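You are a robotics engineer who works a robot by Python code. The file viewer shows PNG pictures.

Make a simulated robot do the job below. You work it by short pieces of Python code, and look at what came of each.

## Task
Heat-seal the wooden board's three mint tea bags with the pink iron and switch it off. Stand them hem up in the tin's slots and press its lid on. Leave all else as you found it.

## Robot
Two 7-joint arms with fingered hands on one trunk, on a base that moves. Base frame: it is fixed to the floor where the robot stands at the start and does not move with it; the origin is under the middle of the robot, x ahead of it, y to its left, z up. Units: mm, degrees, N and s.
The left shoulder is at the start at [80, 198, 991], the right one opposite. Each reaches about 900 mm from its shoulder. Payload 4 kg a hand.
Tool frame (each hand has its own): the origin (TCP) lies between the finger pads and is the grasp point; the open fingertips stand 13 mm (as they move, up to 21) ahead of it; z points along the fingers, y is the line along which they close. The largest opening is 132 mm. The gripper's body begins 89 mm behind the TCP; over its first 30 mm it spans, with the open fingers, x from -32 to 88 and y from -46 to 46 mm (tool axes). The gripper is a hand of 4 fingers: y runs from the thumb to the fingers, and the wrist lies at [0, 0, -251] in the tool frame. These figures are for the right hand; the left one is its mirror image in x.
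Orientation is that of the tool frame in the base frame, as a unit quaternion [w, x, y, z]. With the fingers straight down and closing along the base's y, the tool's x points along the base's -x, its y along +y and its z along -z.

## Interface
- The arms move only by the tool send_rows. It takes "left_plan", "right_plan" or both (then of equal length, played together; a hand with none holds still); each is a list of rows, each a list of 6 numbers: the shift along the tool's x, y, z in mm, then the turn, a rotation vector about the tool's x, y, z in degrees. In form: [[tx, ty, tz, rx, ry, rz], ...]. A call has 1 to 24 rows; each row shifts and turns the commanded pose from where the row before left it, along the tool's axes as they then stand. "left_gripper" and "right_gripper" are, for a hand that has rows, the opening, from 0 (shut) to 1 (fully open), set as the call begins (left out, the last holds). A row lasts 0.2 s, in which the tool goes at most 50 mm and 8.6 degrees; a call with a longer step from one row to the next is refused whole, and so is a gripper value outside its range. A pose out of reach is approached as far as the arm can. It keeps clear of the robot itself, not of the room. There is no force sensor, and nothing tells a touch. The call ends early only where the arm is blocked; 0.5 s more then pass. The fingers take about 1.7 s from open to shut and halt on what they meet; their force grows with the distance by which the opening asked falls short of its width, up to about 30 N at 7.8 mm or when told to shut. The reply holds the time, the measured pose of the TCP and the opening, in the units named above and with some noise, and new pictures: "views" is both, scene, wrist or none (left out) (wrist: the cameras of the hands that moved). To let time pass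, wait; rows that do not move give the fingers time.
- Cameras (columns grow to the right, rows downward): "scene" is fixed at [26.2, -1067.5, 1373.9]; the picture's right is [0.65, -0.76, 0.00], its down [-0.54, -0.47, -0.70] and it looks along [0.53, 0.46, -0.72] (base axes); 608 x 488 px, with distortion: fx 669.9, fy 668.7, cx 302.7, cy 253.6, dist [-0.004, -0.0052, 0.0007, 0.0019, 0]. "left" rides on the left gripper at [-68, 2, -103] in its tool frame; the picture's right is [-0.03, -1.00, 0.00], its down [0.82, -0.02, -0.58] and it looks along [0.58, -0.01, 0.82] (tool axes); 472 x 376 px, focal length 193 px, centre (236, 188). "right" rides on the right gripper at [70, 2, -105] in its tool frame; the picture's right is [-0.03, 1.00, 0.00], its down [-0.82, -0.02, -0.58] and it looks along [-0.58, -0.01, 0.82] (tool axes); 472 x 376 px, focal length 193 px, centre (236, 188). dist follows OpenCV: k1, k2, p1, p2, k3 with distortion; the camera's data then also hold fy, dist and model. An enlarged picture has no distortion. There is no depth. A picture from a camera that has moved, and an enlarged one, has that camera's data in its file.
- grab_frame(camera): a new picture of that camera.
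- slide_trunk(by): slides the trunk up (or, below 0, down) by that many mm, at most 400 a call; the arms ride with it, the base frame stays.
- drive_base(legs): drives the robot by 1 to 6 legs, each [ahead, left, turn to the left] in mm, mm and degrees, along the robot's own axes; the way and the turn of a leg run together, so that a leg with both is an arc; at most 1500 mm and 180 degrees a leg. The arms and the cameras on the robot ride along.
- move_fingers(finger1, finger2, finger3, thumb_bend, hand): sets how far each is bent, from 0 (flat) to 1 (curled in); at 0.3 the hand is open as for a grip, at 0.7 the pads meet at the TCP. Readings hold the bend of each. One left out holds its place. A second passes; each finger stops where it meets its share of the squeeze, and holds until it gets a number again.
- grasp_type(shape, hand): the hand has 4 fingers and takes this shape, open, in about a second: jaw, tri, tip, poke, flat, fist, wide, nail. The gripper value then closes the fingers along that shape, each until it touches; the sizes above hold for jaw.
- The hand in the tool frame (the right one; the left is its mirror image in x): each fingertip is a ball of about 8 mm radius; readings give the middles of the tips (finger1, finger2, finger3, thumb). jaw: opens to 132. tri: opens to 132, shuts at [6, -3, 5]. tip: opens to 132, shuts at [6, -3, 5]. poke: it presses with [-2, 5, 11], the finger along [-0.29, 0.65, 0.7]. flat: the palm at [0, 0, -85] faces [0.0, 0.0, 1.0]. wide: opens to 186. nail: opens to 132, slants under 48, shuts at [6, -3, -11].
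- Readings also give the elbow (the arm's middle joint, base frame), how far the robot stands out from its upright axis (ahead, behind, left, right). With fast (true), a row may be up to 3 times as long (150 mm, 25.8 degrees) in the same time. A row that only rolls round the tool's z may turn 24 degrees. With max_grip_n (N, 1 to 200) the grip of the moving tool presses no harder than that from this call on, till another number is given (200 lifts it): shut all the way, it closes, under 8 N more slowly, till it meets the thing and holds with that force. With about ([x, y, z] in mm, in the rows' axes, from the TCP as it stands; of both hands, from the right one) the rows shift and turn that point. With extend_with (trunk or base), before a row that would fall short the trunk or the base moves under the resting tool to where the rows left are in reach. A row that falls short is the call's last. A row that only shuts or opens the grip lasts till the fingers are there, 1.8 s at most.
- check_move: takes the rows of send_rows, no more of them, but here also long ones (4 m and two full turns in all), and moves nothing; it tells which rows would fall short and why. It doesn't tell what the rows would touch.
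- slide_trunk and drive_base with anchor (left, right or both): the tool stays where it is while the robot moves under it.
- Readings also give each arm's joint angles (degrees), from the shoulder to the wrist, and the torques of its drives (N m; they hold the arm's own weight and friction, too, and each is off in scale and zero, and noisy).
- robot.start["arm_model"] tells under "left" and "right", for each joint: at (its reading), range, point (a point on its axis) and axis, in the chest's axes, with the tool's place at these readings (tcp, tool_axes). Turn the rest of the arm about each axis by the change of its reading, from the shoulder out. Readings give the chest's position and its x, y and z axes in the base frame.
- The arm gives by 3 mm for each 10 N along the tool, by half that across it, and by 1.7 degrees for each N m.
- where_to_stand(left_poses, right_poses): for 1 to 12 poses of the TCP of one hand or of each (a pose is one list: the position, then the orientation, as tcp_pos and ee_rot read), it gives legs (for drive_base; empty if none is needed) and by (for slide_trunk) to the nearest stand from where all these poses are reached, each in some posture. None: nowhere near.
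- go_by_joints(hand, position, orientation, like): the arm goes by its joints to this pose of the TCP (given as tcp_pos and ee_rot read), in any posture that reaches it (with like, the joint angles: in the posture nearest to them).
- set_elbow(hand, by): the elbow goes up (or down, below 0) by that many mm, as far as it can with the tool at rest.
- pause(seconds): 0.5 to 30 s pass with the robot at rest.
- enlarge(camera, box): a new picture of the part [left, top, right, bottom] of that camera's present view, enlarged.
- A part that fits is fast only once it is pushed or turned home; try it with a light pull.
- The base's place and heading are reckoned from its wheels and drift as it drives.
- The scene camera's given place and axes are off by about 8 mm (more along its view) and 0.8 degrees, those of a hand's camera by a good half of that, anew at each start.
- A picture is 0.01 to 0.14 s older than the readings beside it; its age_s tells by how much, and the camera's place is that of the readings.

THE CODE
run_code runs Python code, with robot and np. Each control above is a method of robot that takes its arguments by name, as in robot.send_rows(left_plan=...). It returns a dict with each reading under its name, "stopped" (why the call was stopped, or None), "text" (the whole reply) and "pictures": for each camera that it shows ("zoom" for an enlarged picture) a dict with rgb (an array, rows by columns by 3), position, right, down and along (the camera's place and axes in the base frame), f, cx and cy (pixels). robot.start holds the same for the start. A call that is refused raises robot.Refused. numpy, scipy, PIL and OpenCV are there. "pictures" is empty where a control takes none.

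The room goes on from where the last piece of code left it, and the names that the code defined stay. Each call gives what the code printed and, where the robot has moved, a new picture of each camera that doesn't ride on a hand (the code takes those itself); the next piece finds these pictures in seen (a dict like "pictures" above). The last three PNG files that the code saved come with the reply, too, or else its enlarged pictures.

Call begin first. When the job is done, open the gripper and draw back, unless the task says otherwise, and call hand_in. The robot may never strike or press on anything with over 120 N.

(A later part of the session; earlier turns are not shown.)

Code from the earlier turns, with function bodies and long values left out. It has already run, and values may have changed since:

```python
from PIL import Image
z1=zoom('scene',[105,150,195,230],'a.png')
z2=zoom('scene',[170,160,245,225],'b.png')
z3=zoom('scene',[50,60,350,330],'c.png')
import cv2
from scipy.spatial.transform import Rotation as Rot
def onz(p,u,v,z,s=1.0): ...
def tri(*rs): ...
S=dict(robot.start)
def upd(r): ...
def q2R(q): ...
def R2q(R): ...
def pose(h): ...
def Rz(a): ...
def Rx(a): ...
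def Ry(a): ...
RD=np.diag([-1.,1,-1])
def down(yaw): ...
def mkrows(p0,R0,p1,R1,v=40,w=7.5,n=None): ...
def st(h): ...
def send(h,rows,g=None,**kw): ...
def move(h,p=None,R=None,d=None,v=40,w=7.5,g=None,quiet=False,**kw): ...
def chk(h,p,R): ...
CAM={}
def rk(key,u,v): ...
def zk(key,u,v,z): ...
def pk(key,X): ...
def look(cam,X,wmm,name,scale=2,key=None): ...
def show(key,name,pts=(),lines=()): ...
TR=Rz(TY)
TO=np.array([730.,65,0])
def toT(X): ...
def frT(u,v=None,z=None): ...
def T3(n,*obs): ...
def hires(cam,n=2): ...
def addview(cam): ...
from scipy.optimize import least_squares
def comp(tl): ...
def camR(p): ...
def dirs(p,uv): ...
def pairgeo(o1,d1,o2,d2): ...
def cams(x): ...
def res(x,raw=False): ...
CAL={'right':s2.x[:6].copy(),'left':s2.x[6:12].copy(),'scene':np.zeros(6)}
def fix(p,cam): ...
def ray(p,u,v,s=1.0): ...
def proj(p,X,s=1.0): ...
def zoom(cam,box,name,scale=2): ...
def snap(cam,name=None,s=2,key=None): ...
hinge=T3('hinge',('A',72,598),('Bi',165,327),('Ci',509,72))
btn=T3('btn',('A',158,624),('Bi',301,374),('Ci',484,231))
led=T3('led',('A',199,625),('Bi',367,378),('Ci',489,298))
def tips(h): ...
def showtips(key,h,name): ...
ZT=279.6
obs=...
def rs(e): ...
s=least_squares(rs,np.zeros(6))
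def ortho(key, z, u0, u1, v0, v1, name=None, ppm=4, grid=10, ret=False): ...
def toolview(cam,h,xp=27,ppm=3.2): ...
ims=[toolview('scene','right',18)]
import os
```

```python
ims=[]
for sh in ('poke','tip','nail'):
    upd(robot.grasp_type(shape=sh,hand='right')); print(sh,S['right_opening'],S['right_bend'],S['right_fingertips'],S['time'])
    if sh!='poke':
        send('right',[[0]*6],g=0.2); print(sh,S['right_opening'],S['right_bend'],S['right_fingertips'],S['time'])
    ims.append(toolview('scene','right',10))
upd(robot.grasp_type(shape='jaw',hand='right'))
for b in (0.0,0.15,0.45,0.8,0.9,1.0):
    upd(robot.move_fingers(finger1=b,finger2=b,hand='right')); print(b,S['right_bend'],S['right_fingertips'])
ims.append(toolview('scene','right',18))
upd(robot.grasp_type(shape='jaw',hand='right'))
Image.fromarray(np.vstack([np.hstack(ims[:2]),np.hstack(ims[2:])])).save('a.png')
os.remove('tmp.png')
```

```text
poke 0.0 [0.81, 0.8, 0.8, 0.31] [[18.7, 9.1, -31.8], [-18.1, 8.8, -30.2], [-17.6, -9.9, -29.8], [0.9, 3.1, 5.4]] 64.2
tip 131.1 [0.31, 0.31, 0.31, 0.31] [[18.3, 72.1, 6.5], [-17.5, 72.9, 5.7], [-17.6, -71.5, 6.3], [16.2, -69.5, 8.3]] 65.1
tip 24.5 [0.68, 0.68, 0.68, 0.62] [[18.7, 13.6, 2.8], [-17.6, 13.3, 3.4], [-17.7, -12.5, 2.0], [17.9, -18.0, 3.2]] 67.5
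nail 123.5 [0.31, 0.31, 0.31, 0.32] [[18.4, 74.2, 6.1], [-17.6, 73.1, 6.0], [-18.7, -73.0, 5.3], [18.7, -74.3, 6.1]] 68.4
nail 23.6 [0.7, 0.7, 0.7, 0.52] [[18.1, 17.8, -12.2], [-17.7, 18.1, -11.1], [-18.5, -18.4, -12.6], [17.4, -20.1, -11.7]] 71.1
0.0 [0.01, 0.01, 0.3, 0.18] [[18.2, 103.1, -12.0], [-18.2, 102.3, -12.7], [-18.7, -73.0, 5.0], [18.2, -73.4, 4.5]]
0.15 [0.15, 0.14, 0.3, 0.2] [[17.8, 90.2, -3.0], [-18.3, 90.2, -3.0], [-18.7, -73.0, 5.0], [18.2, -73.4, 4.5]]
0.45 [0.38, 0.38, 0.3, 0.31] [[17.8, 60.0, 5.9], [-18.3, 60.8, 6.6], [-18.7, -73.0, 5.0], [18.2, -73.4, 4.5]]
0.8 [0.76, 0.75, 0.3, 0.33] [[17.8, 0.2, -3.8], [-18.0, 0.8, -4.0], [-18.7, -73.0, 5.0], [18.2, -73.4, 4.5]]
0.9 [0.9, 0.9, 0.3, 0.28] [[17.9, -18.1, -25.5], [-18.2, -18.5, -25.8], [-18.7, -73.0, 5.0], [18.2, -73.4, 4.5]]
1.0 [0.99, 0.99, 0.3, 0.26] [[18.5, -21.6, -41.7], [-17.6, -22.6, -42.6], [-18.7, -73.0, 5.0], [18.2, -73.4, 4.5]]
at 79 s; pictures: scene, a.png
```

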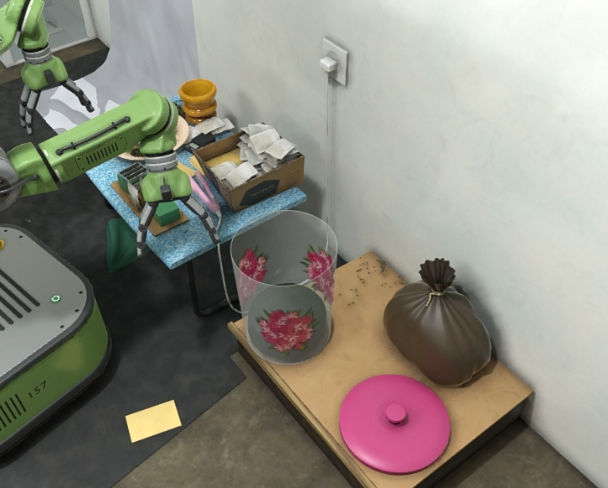

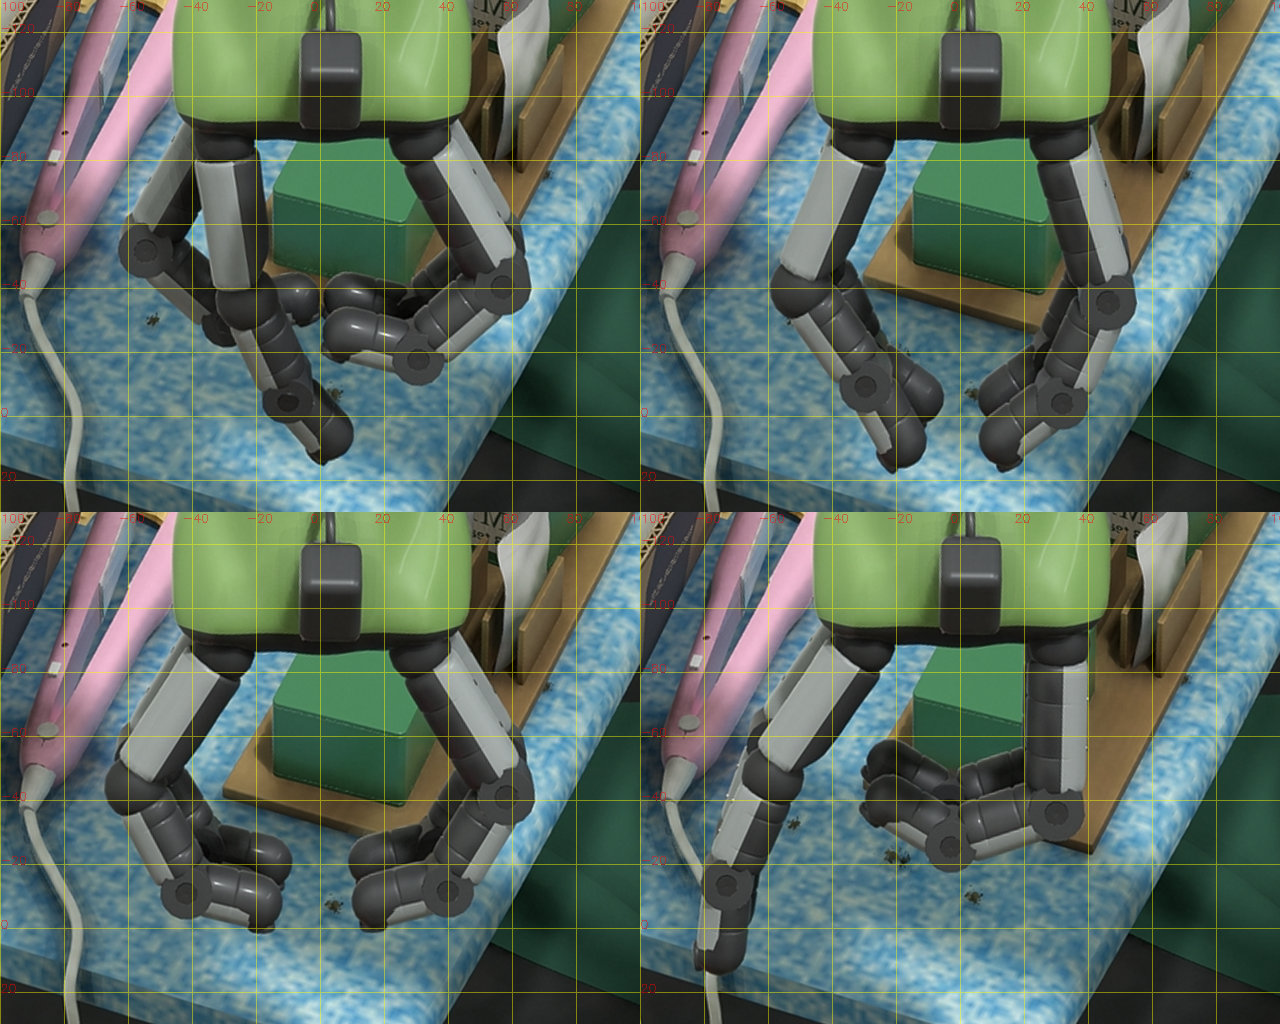

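```python
def goto(h,p,R=None,v=40,w=7.5,tol=0.7,n=3,**kw):
    if R is None: R=pose(h)[1]
    move(h,p=p,R=R,v=v,w=w,quiet=True,**kw)
    for i in range(n):
        p0,R0=pose(h)
        e=np.linalg.norm(p0-p); a=np.degrees(np.linalg.norm(Rot.from_matrix(R0.T@R).as_rotvec()))
        if e<tol and a<0.35: break
        send(h,mkrows(p0,R0,p0+0.8*(np.array(p)-p0),R0@Rot.from_rotvec(0.8*Rot.from_matrix(R0.T@R).as_rotvec()).as_matrix(),n=1))
    st(h); print('   err',pose(h)[0]-p,'T',toT(pose(h)[0]))
def rel(h,d,v=10,g=None,n=None,**kw):
    # pure shift by d (base axes)
    p0,R0=pose(h); r=send(h,mkrows(p0,R0,p0+np.array(d,float),R0,v=v,n=n),g,**kw); return r
def relT(h,d,**kw): return rel(h,TR@np.array(d,float),**kw)
def tipsT(h): return np.array([toT(x) for x in tips(h)])
upd(robot.move_fingers(finger1=1,finger2=1,hand='right')); print(S['right_fingertips'])
Rd=Rz(70.7)@Rx(5)@RD   # lean: hand top away from the robot
print(Rd[:,2])
mid=frT(103.05,-87.85,305)
move('right',p=[700,-80,460],R=Rd)
move('left',p=frT(50,130,440),R=down(78.5))
goto('right',mid+[0,0,60]-Rd@np.array([0,-73.3,4.8]),Rd)
print(tipsT('right'))
look('left',frT(80,-90,320),260,'a.png',key='L')
look('scene',frT(80,-90,320),300,'b.png',scale=1.6,key='S')
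```

```text
[[17.4, 16.7, 8.5], [-18.7, 15.3, 9.4], [-17.7, -73.7, 5.8], [18.2, -73.4, 4.5]]
[-0.1  0.  -1. ]
right t=82.4 p [703.2 -81.4 456.8] z [-0.082, 0.03, -0.996] yaw 70.9 open 45.9 J [-0.2, -1.8, 27.1, 75.6, 132.1, 133.8, -29.8]
  POS ERR [ 3.2 -1.4 -3.2]
left t=84.1 p [802.8 180.4 439.7] z [-0.001, 0.004, -1.0] yaw 78.1 open 132.1 J [-14.5, 27.4, 4.3, 60.5, 142.9, 112.6, -34.4]
  POS ERR [-3.2 -1.9 -0.4]
right t=87.2 p [743.9 -17.2 376.4] z [-0.078, 0.031, -0.996] yaw 70.6 open 57.1 J [-8.4, 15.8, 10.1, 58.8, 147.9, 107.7, -6.6]
   err [-1.   0.4  0.2] T [ 30.  -77.8 376.4]
[[  53.2  -99.4  418.3]
 [  57.1  -63.8  419.1]
 [ 104.7  -70.3  364.5]
 [  99.6 -105.8  365.7]]
at 87 s; pictures: scene, a.png, b.png
```

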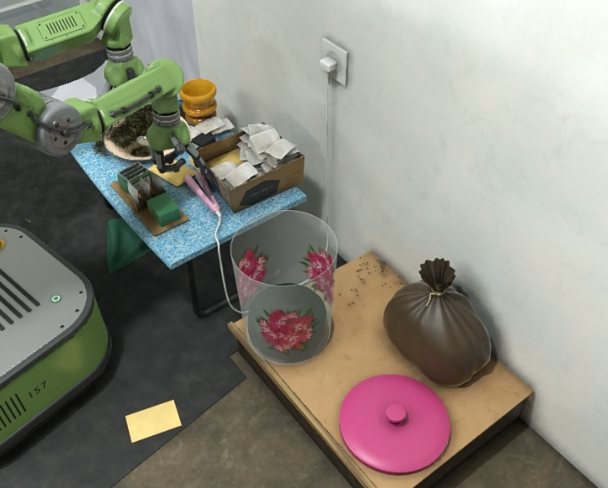

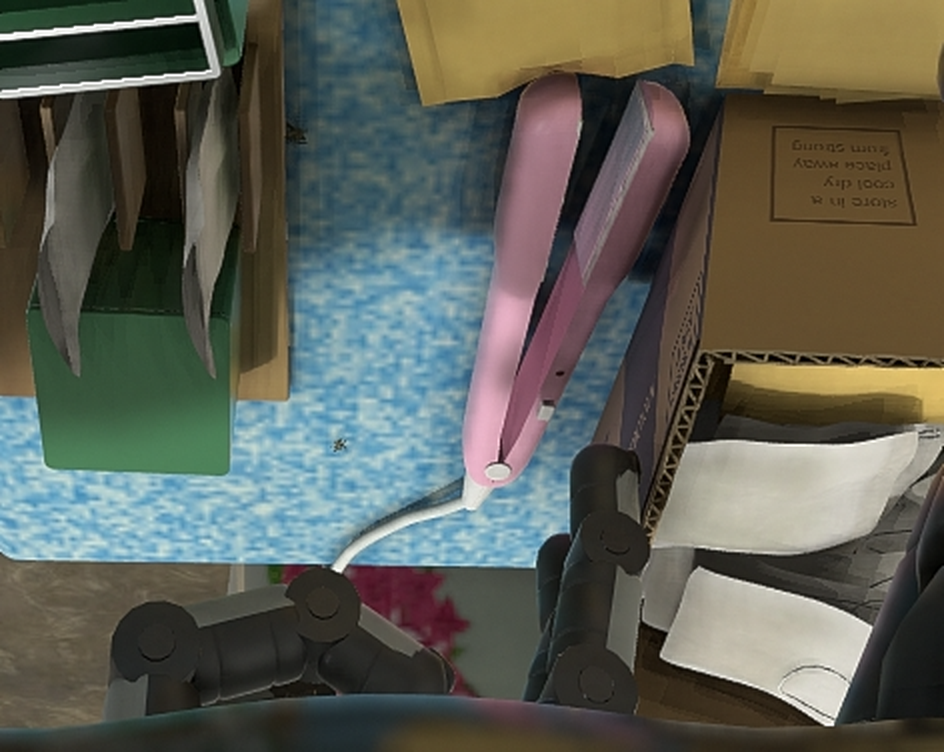

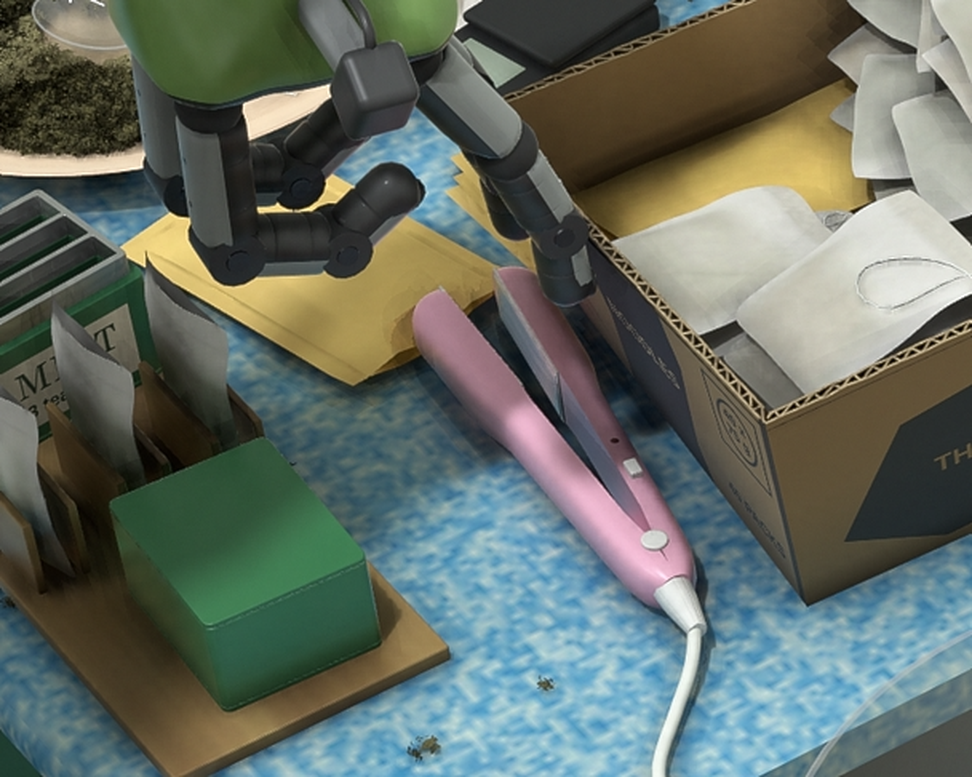

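```python
rel('right',[0,0,-54],v=14); print(tipsT('right')[2:],S['right_joint torques'])
for i in range(7):
    rel('right',[0,0,-1.2]); print(pose('right')[0],tipsT('right')[2:].ravel(),S['right_joint torques'][:4],S['right_fingertips'][2:])
look('left',frT(90,-90,310),160,'a.png',key='L')
look('scene',frT(80,-90,310),240,'b.png',scale=1.6,key='S')
```

```text
[[ 105.6  -69.1  311.2]
 [ 100.5 -104.7  312.5]] [0.09, 14.06, 9.87, 5.86, -0.06, 0.05, 0.01]
[745.5 -16.5 322.9] [ 106.1  -69.1  310.9  101.  -104.7  312.2] [0.11, 14.0, 9.31, 5.63] [[-17.7, -73.7, 5.8], [18.2, -73.4, 4.5]]
[744.6 -16.5 321.6] [ 105.2  -69.3  309.6  100.2 -104.9  311. ] [-0.17, 14.0, 9.34, 5.63] [[-17.7, -73.7, 5.8], [18.2, -73.4, 4.5]]
[745.1 -16.  321.6] [ 105.6  -68.7  309.6  100.6 -104.3  310.9] [0.12, 13.24, 9.23, 5.49] [[-17.7, -73.7, 5.8], [18.2, -73.4, 4.5]]
[745.  -17.  319.2] [ 106.1  -69.1  308.3  100.7 -105.3  308.8] [-0.44, 12.87, 8.79, 5.08] [[-18.4, -73.9, 5.1], [18.2, -73.4, 4.5]]
[745.1 -16.2 319.8] [ 106.1  -68.4  309.2  100.6 -104.6  309.6] [-0.31, 12.37, 8.64, 5.01] [[-18.4, -73.9, 5.1], [18.2, -73.4, 4.5]]
[745.1 -16.  319.5] [ 106.8  -68.8  309.2  100.6 -104.4  309.5] [-0.66, 11.74, 7.4, 4.55] [[-18.0, -74.6, 4.9], [18.2, -73.4, 4.5]]
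[745.6 -16.6 318.3] [ 107.4  -69.3  308.4  101.3 -105.   308.7] [-0.72, 11.36, 7.47, 4.14] [[-18.0, -74.6, 4.9], [18.2, -73.4, 4.5]]
at 92 s; pictures: scene, a.png, b.png
```

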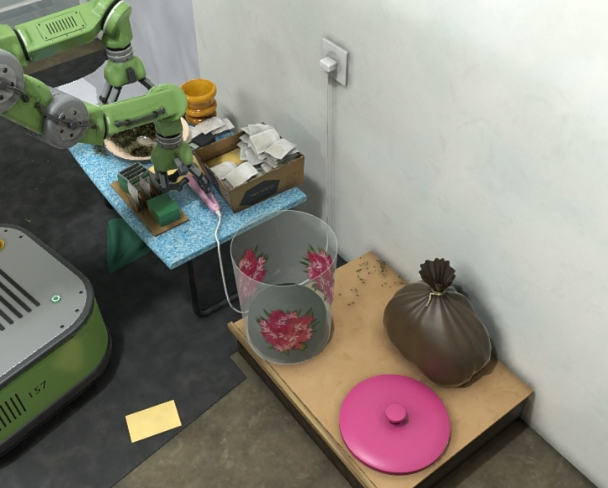

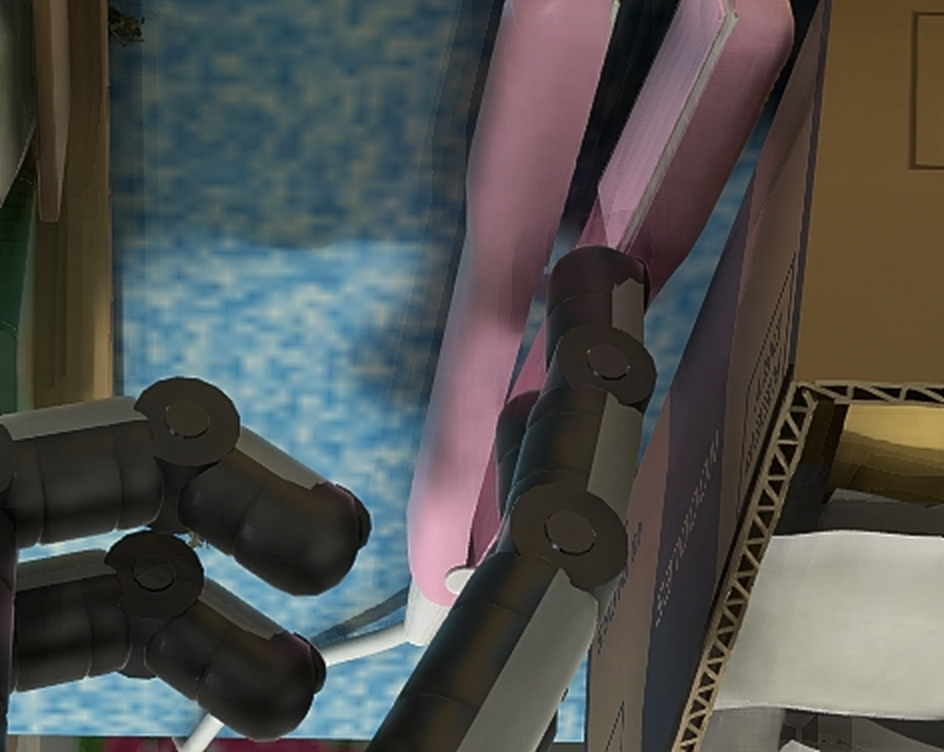

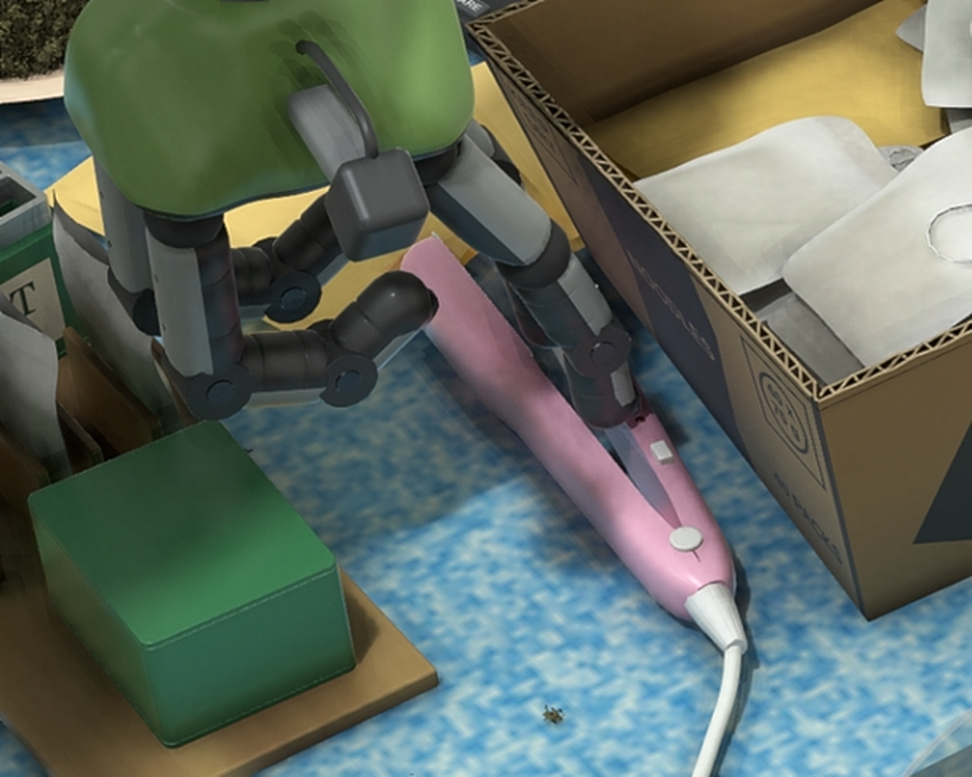

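```python
relT('right',[-10,-14,0.8],v=4); print(pose('right')[0],tipsT('right')[2:].ravel(),S['right_joint torques'][:4])
look('left',frT(90,-90,310),200,'a.png',key='L')
look('scene',frT(80,-90,310),240,'b.png',scale=1.6,key='S')
```

```text
[733.7 -29.1 317.9] [  99.9  -83.7  307.4   94.9 -119.4  306.9] [0.54, 11.68, 7.21, 4.02]
at 93 s; pictures: scene, a.png, b.png
```

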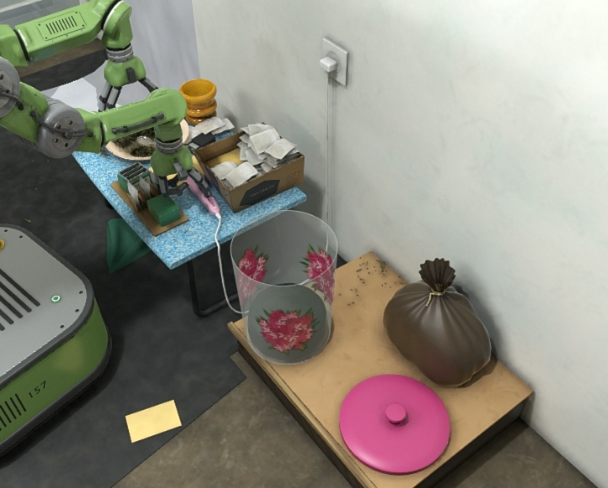

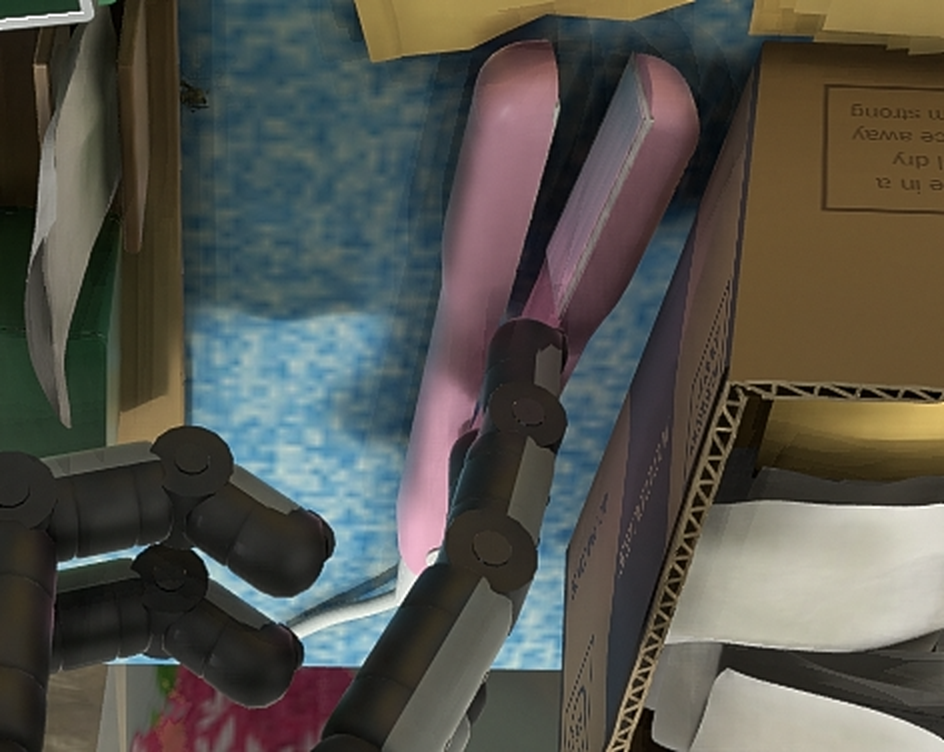

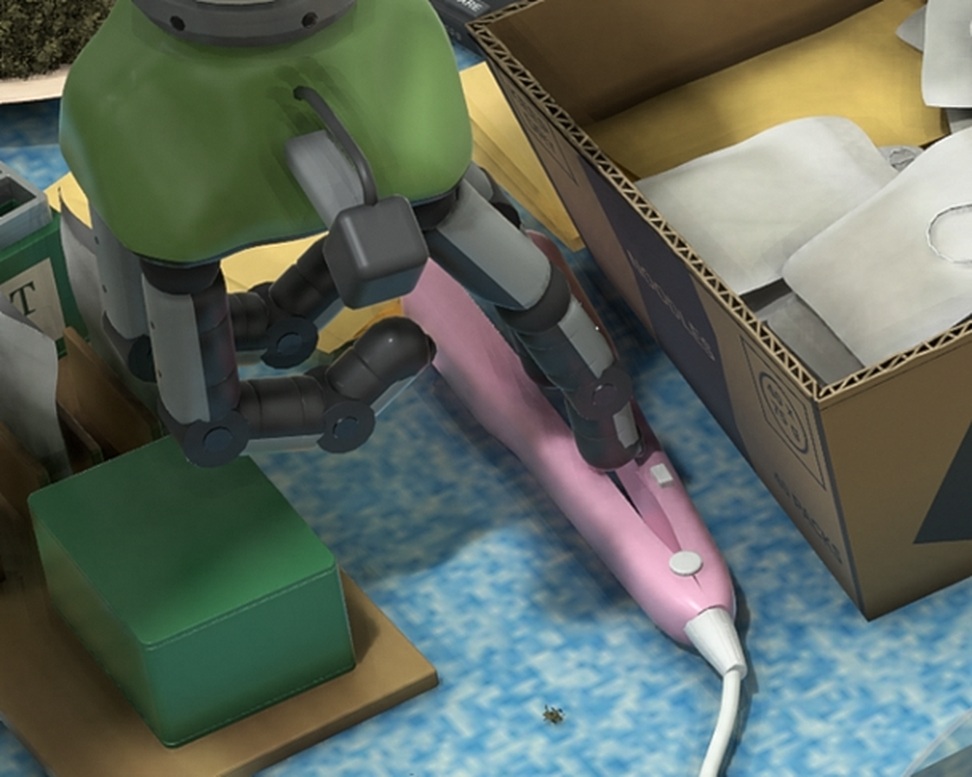

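```python
print('hinge',toT(zk('S',685,563,299.1)),'far tip',toT(zk('L',652,118,299)))
relT('right',[-20,-12,0],v=4); print(pose('right')[0],tipsT('right')[2:].ravel(),S['right_joint torques'][:4])
look('left',frT(75,-100,310),200,'a.png',key='L')
look('scene',frT(70,-110,310),240,'b.png',scale=1.6,key='S')
```

```text
hinge [  89.8 -164.1  299.1] far tip [120.3 -24.4 299. ]
[711.8 -35.6 318.9] [  81.2  -95.   308.7   74.7 -130.3  307.9] [0.36, 10.4, 6.92, 4.14]
at 95 s; pictures: scene, a.png, b.png
```

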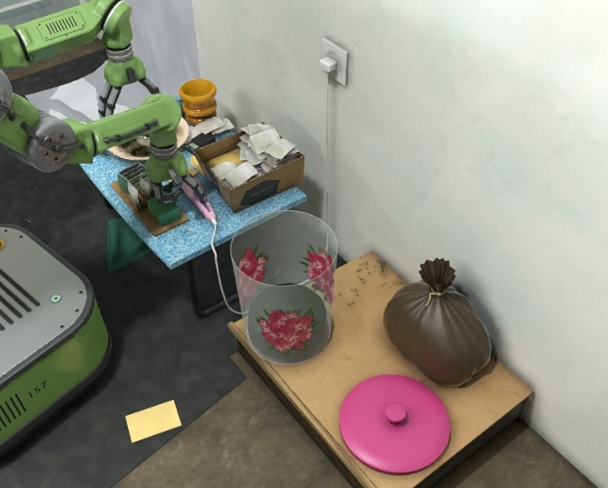

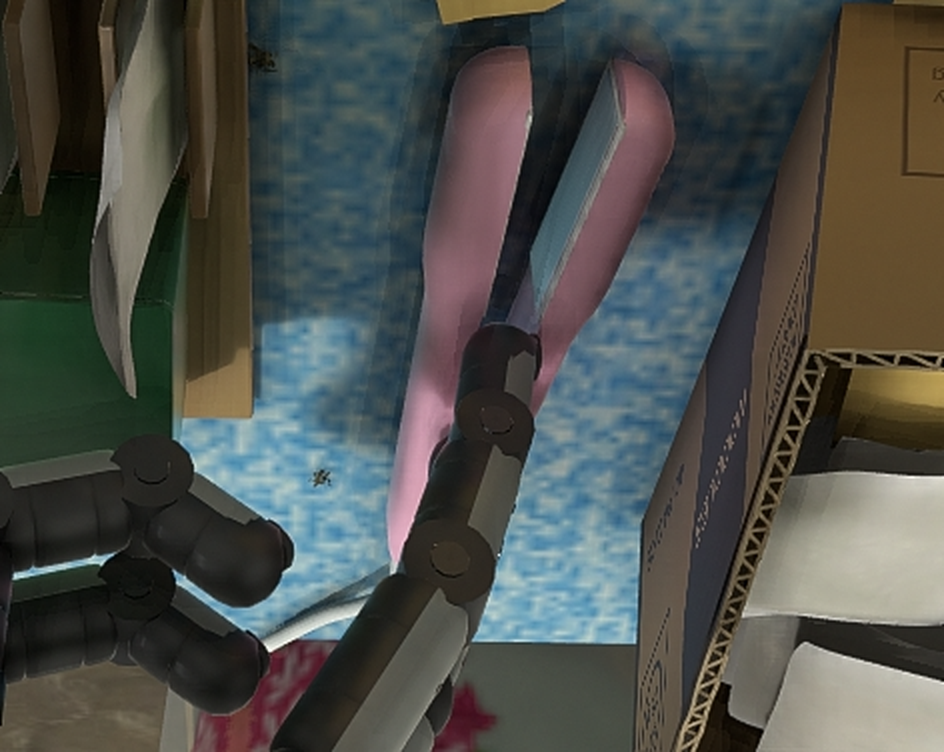

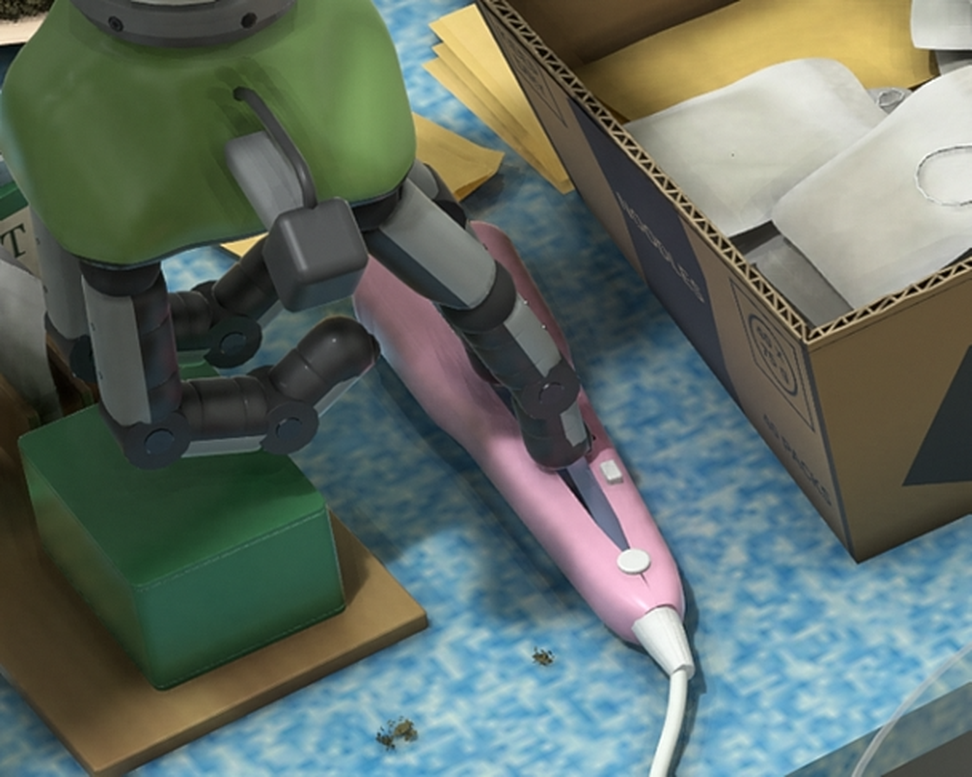

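```python
print('hinge',toT(zk('S',633,561,299.1)),'far tip',toT(zk('L',624,123,299)))
relT('right',[-24,-34,0],v=5); print(pose('right')[0],tipsT('right')[2:].ravel(),S['right_joint torques'][:4])
rel('right',[0,0,12],v=4); rel('right',[0,0,70],v=25)
upd(robot.grasp_type(shape='jaw',hand='right'))
goto('right',frT(50,-125,410),down(78.5))
look('right',frT(55,-140,290),260,'c.png',key='E')
ortho('E',290,0,120,-250,-40,'b.png',ppm=5)
look('scene',frT(60,-140,300),260,'a.png',scale=1.6,key='S')
```

```text
hinge [  70.1 -175.4  299.1] far tip [101.1 -35.7 299. ]
[680.6 -64.9 319.4] [  54.  -130.1  308.9   48.3 -164.9  308.3] [0.23, 9.93, 7.4, 4.73]
right t=102.5 p [754.7 -66.6 410.8] z [0.001, -0.002, -1.0] yaw 78.4 open 131.6 J [-3.0, 9.1, 16.2, 67.1, 143.0, 112.6, -22.1]
   err [0.6 0.9 0.8] T [  50.4 -124.   410.8]
at 103 s; pictures: scene, c.png, b.png, a.png
```

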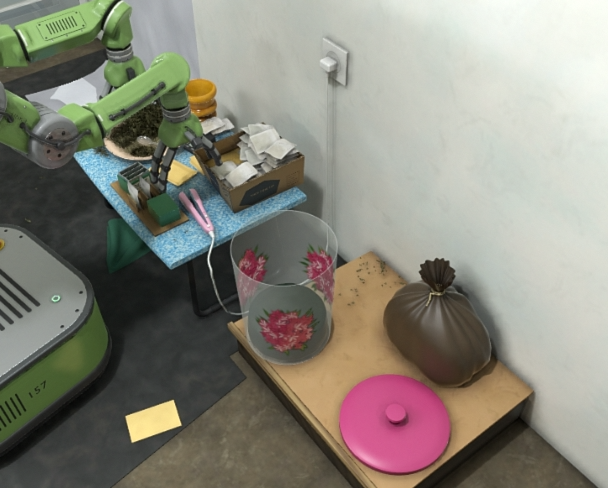

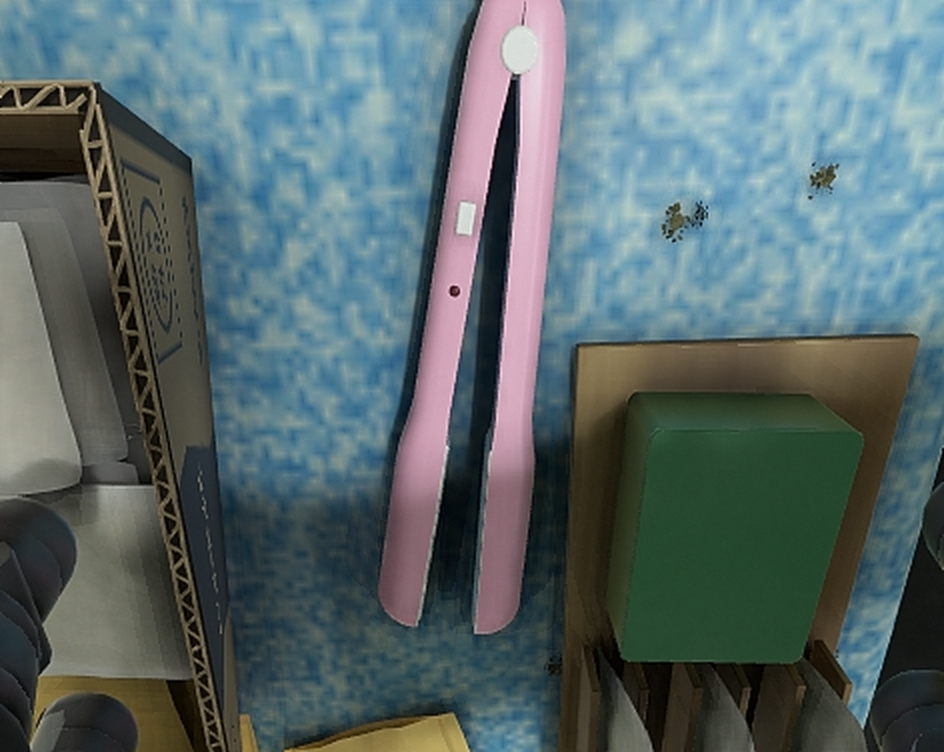

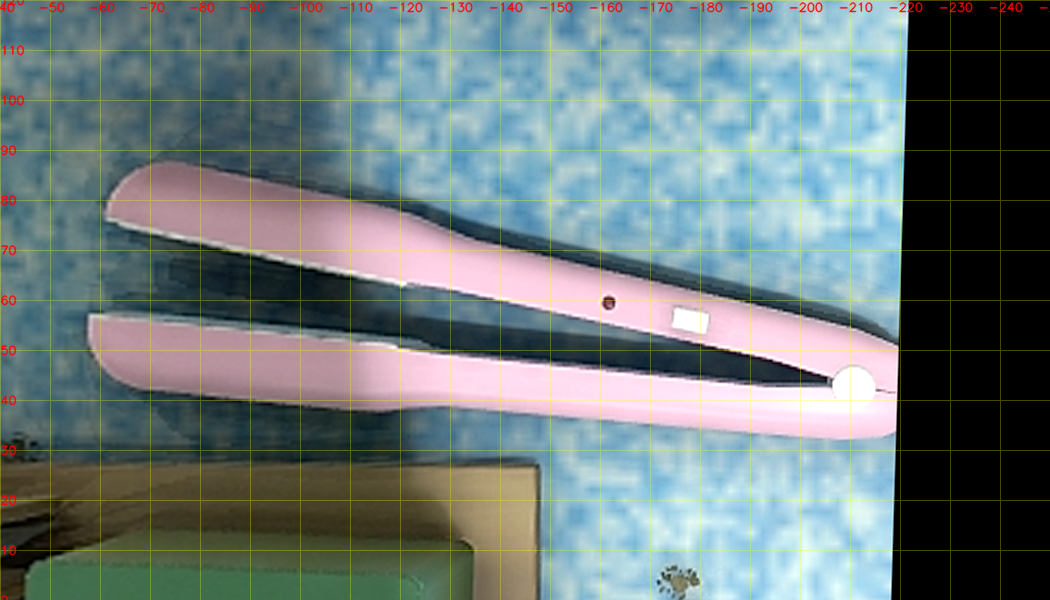

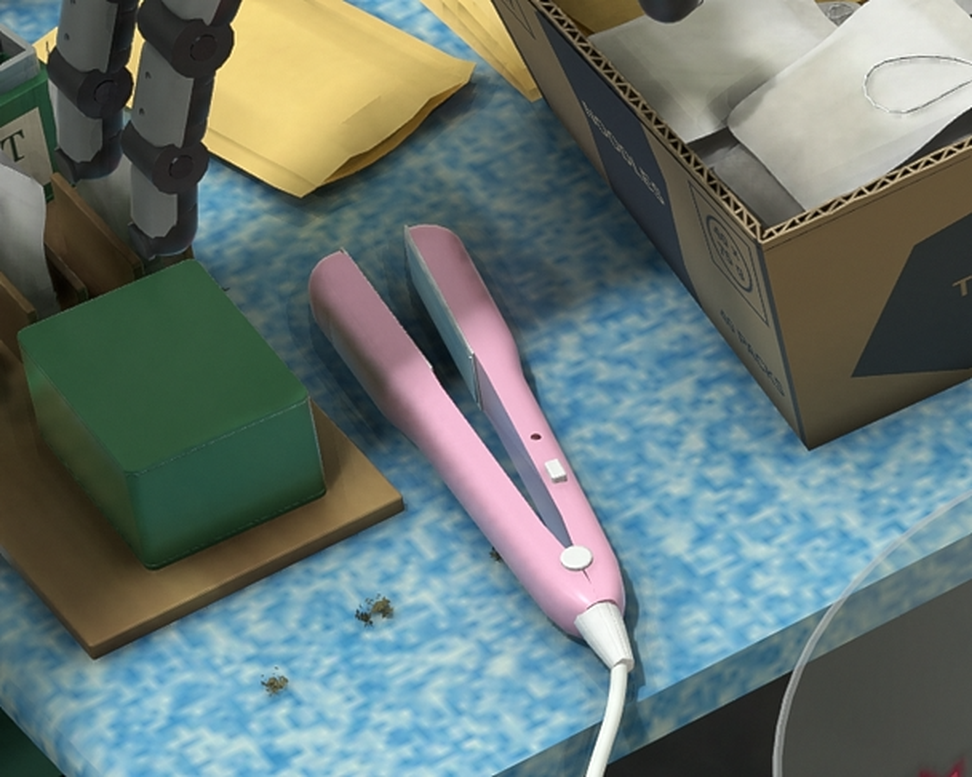

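```python
Hh=toT(zk('E',519,49,299.1)); print(Hh)
tn=toT(zk('E',474,630,299)); tf=toT(zk('E',418,623,299)); print(tn,tf)
ax=(tn+tf)/2-Hh; ax[2]=0; ax/=np.linalg.norm(ax); aI=np.degrees(np.arctan2(ax[0],ax[1])); print(aI)
G=Hh+ax*37; G[2]=0
send('right',[[0]*6],g=0.31); print(S['right_opening'])
Rg=down(78.5-aI)
goto('right',frT(G+[0,0,380]),Rg)
goto('right',frT(G+[0,0,325]),Rg,v=15)
look('left',frT(G+[0,0,320]),220,'a.png',key='L')
look('scene',frT(G+[0,0,320]),260,'b.png',scale=1.6,key='S')
snap('right','c.png',key='R')
```

```text
[  43.1 -210.3  299.1]
[ 56.9 -64.4 299. ] [ 74.7 -67.5 299. ]
8.9260291620705
37.3
right t=107.6 p [ 742.7 -116.   380.3] z [0.004, 0.001, -1.0] yaw 69.5 open 41.1 J [3.5, 8.8, 13.1, 65.9, 146.6, 105.8, -16.4]
   err [-0.5 -1.   0.3] T [  48.5 -174.8  380.3]
right t=110.9 p [ 742.7 -115.8  325. ] z [-0.003, -0.002, -1.0] yaw 69.8 open 41.1 J [3.4, 15.4, 5.6, 55.6, 152.6, 91.5, -10.2]
   err [-0.5 -0.8  0. ] T [  48.5 -174.6  325. ]
at 111 s; pictures: scene, a.png, b.png, c.png
```

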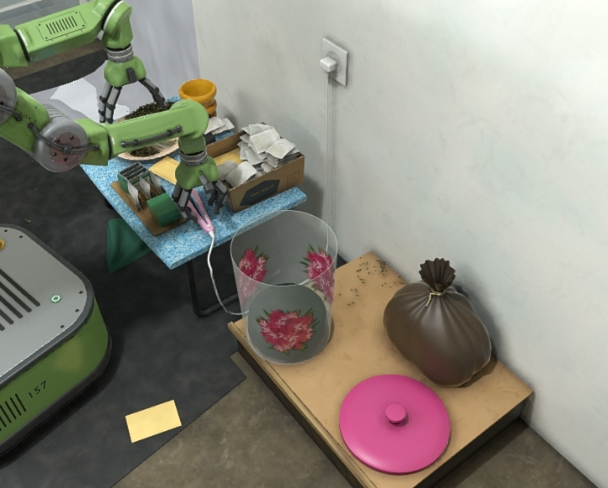

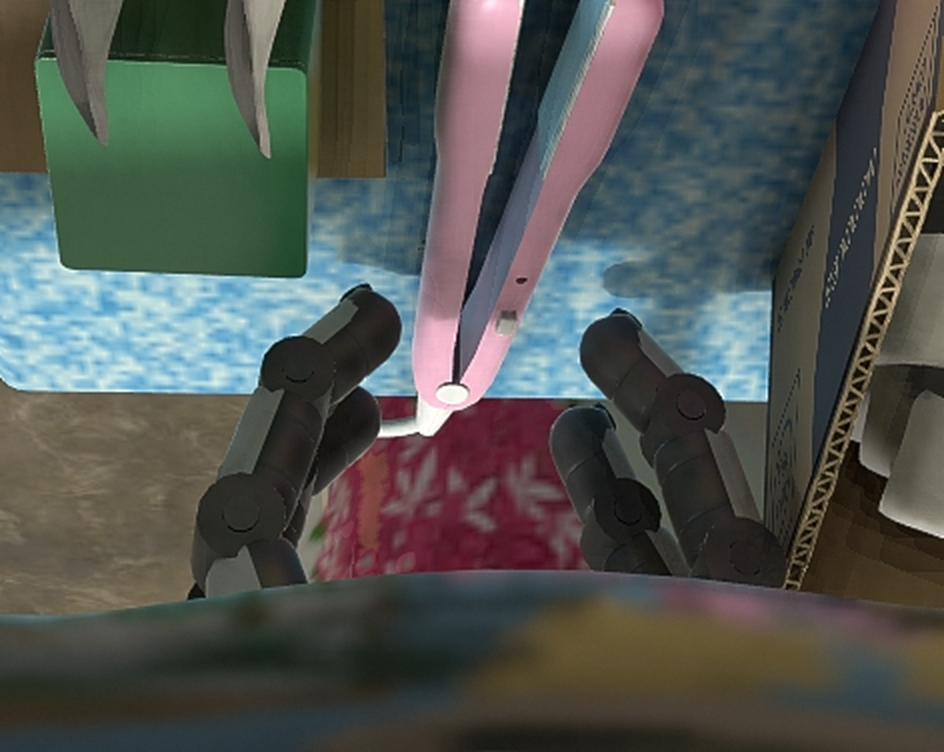

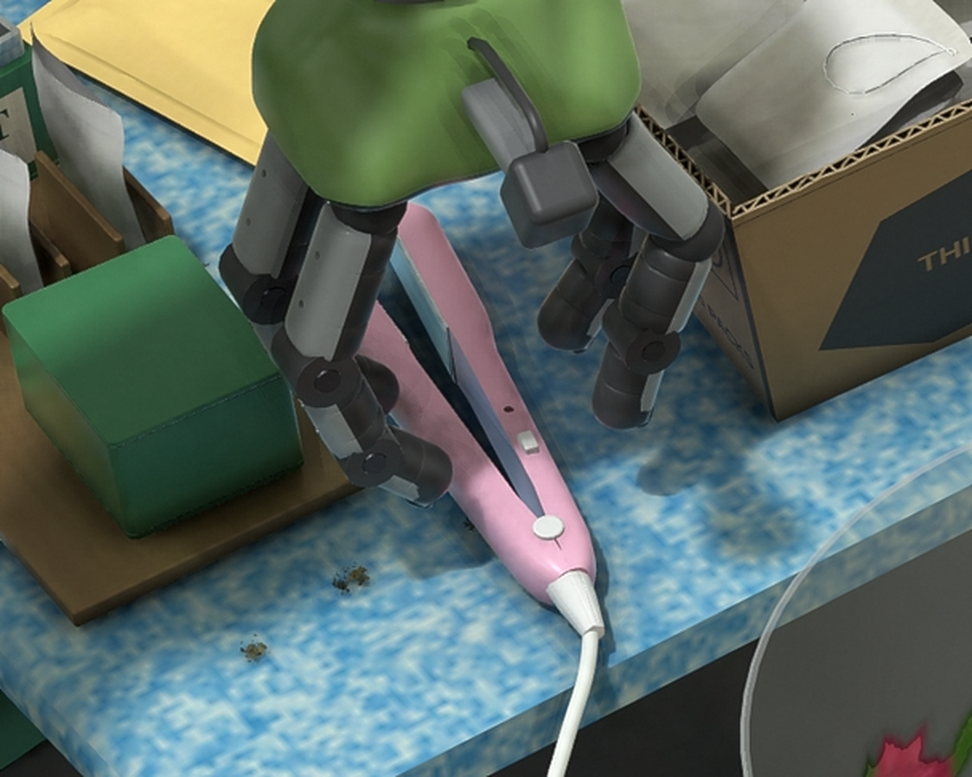

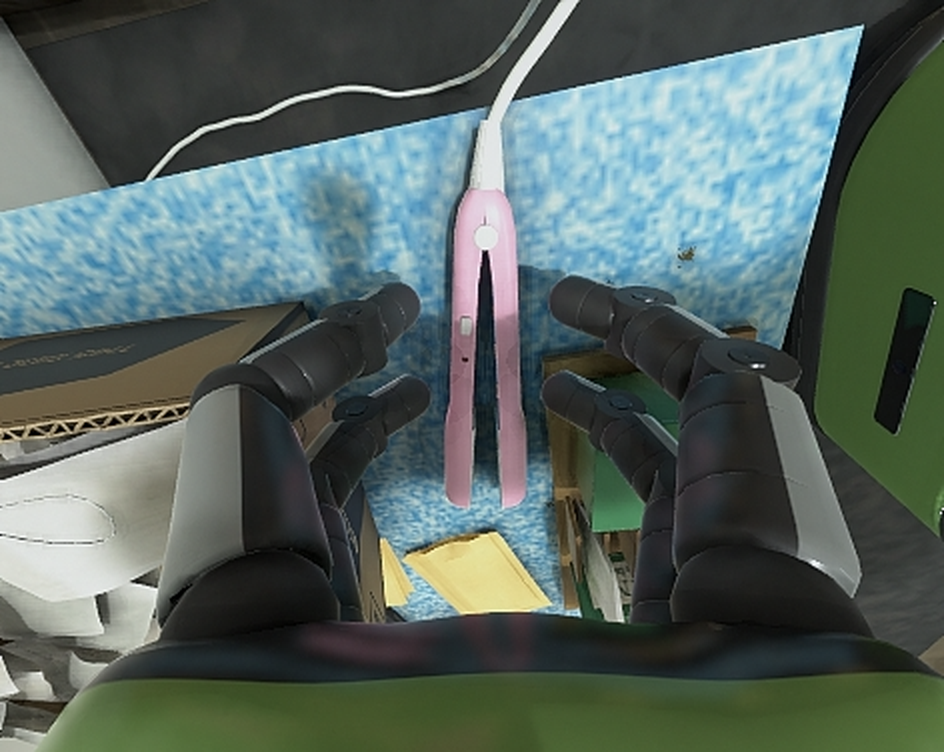

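```python
def tortho(h,zt,x0,x1,y0,y1,name=None,ppm=6,cam=None,p=None,grid=10):
    P,R=pose(h); cam=cam or h
    if p is None: p=look(cam,P+R@np.array([(x0+x1)/2,(y0+y1)/2,zt]),max(x1-x0,y1-y0)*1.25,'/tmp/t.png',scale=1)
    xs=x0+(np.arange(int((x1-x0)*ppm))+.5)/ppm; ys=y0+(np.arange(int((y1-y0)*ppm))+.5)/ppm
    Y,Xx=np.meshgrid(ys,xs,indexing='ij'); X=np.stack([Xx,Y,np.full_like(Y,zt)],-1)@R.T+P-p['position']
    zz=X@p['along']; mx=p['cx']+p['f']*(X@p['right'])/zz-.5; my=p['cy']+p['f']*(X@p['down'])/zz-.5
    im=cv2.remap(p['rgb'],mx.astype(np.float32),my.astype(np.float32),cv2.INTER_CUBIC)
    m=np.percentile(im,98); im=np.clip(255*(im/m)**0.8,0,255).astype(np.uint8); ov=im.copy()
    for y in range(int(np.ceil(y0/grid))*grid,int(y1)+1,grid): cv2.line(ov,(0,int(round((y-y0)*ppm-.5))),(9999,int(round((y-y0)*ppm-.5))),(255,255,0),1)
    for x in range(int(np.ceil(x0/grid))*grid,int(x1)+1,grid): cv2.line(ov,(int(round((x-x0)*ppm-.5)),0),(int(round((x-x0)*ppm-.5)),9999),(255,255,0),1)
    im=cv2.addWeighted(im,.75,ov,.25,0)
    for y in range(int(np.ceil(y0/grid))*grid,int(y1)+1,grid): cv2.putText(im,str(y),(0,int((y-y0)*ppm)+4),0,.4,(255,0,0),1,cv2.LINE_AA)
    for x in range(int(np.ceil(x0/grid))*grid,int(x1)+1,grid): cv2.putText(im,str(x),(int((x-x0)*ppm)-12,11),0,.4,(255,0,0),1,cv2.LINE_AA)
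    if name: Image.fromarray(im).save(name)
    return im
def stack(ims,name): Image.fromarray(np.vstack(ims)).save(name)
goto('right',frT(G+[0,0,296.5]),Rg,v=8); print(S['right_joint torques'])
ims=[tortho('right',-2.5,-125,55,-25,25,ppm=5)]
Z=[[0]*6]
for F in (2,4,7):
    r=send('right',Z*2,g=0,max_grip_n=F); upd(robot.pause(seconds=1.5))
    print(F,S['time'],S['right_opening'],S['right_bend'],S['right_fingertips'])
    ims.append(tortho('right',-2.5,-125,55,-25,25,ppm=5))
stack(ims,'a.png')
```

```text
right t=113.8 p [ 742.5 -115.   297.1] z [-0.002, 0.006, -1.0] yaw 69.9 open 41.1 J [3.6, 20.0, 1.3, 48.7, 156.4, 82.9, -7.1]
   err [-0.7  0.   0.6] T [  48.1 -173.9  297.1]
[-0.71, 12.92, 8.95, 5.67, -0.05, -0.03, 0.04]
2 117.0 25.2 [0.63, 0.62, 0.62, 0.63] [[18.1, 19.8, 5.3], [-18.1, 22.4, 5.1], [-17.8, -21.1, 5.2], [18.0, -19.1, 5.2]]
4 119.4 23.7 [0.63, 0.62, 0.63, 0.63] [[18.2, 19.2, 5.8], [-18.1, 20.5, 5.3], [-17.7, -20.4, 5.5], [17.9, -17.4, 4.8]]
7 122.5 23.2 [0.64, 0.64, 0.65, 0.63] [[17.9, 18.1, 4.5], [-17.9, 18.5, 3.9], [-18.0, -16.7, 4.8], [17.8, -17.6, 3.4]]
at 123 s; pictures: scene, t.png, a.png
```

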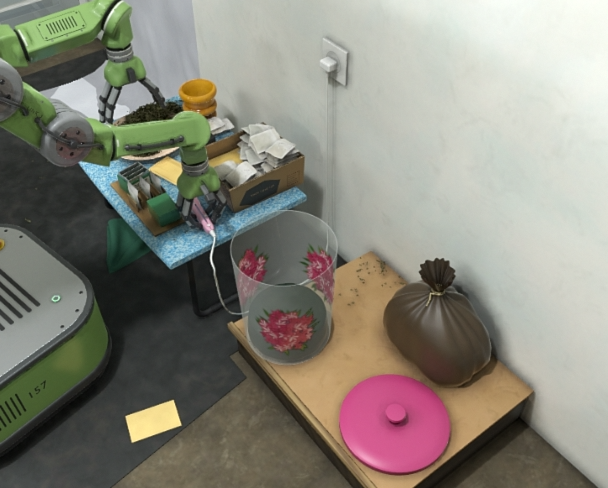

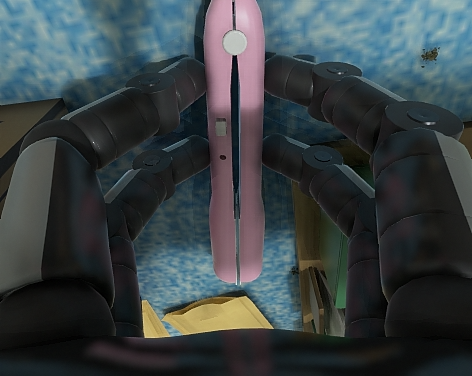

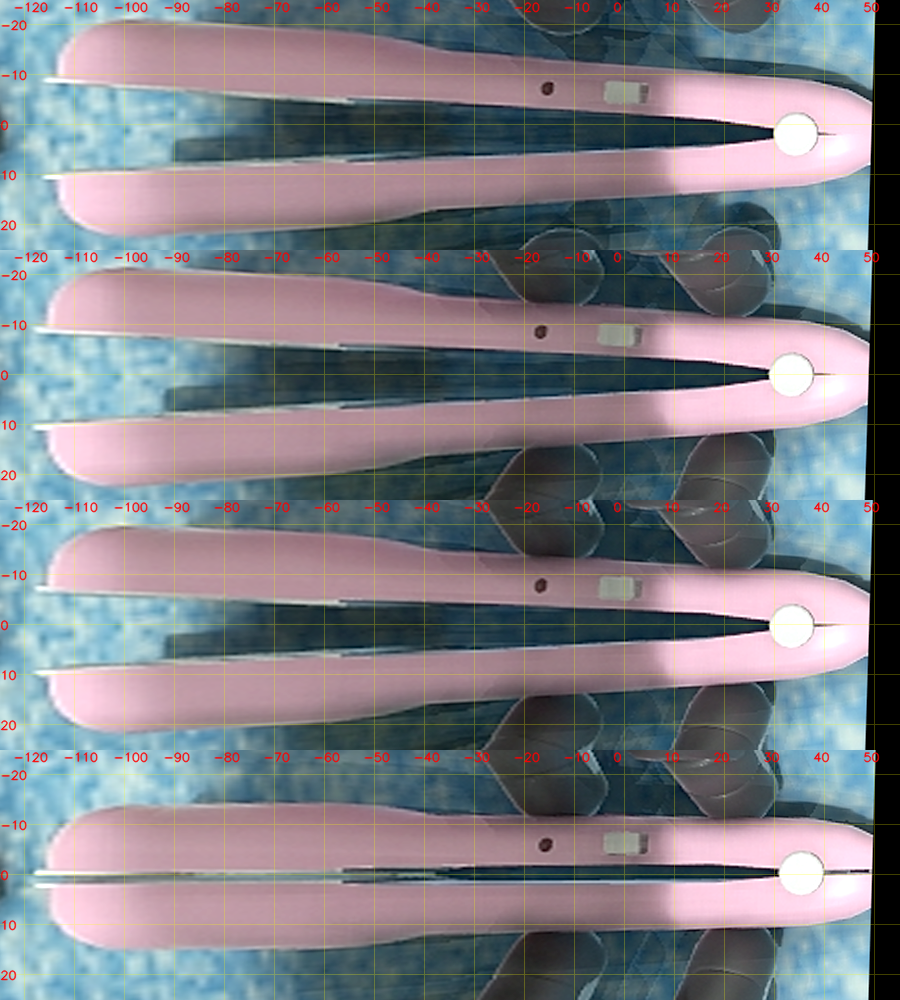

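```python
def tortho_(h,zt,x0,x1,y0,y1,**k):
    P,R=pose(h); p=snap(h); X=P+R@np.array([(x0+x1)/2,(y0+y1)/2,zt])
    cs=np.array([proj(p,P+R@np.array([x,y,zt])) for x in (x0,x1) for y in (y0,y1)])
    c=(cs.min(0)+cs.max(0))/2; hh=max((np.ptp(cs[:,1]))/2,np.ptp(cs[:,0])/2*376/472,32)+2; hw=hh*472/376
    c=[np.clip(c[0],hw,472-hw),np.clip(c[1],hh,376-hh)]
    z=fix(robot.enlarge(camera=h,box=[int(c[0]-hw),int(c[1]-hh),int(c[0]+hw),int(c[1]+hh)])['pictures']['zoom'],h)
    return tortho(h,zt,x0,x1,y0,y1,p=z,**k)
def iron(): return tortho_('right',-2.5,-125,55,-25,25,ppm=5)
ims=[]
for F in (30,4,3):
    t0=S['time']; r=send('right',Z,g=0,max_grip_n=F); t1=S['time']; f1=S['right_fingertips']; upd(robot.pause(seconds=1))
    print(F,t1-t0,f1,'\n  ',S['right_opening'],S['right_fingertips'])
    ims.append(iron())
stack(ims,'a.png')
```

```text
30 0.7000000000000028 [[17.2, 17.5, 4.1], [-18.3, 16.5, 4.8], [-17.7, -15.6, 4.1], [17.8, -16.0, 3.3]] 
   22.9 [[17.2, 17.5, 4.1], [-18.3, 16.5, 4.8], [-17.7, -15.6, 4.1], [17.8, -16.0, 3.3]]
4 0.5999999999999943 [[17.2, 17.5, 4.1], [-17.9, 18.4, 3.9], [-18.4, -16.5, 4.6], [17.8, -17.5, 3.5]] 
   22.4 [[17.9, 19.4, 4.9], [-17.8, 19.7, 5.3], [-17.8, -19.4, 4.4], [18.2, -18.0, 4.7]]
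3 0.7999999999999972 [[17.9, 19.4, 4.9], [-19.0, 21.0, 4.7], [-18.4, -20.7, 5.9], [18.2, -18.0, 4.7]] 
   23.4 [[17.9, 19.4, 4.9], [-17.8, 22.5, 4.8], [-18.4, -20.7, 5.9], [18.2, -18.0, 4.7]]
at 128 s; pictures: scene, a.png
```

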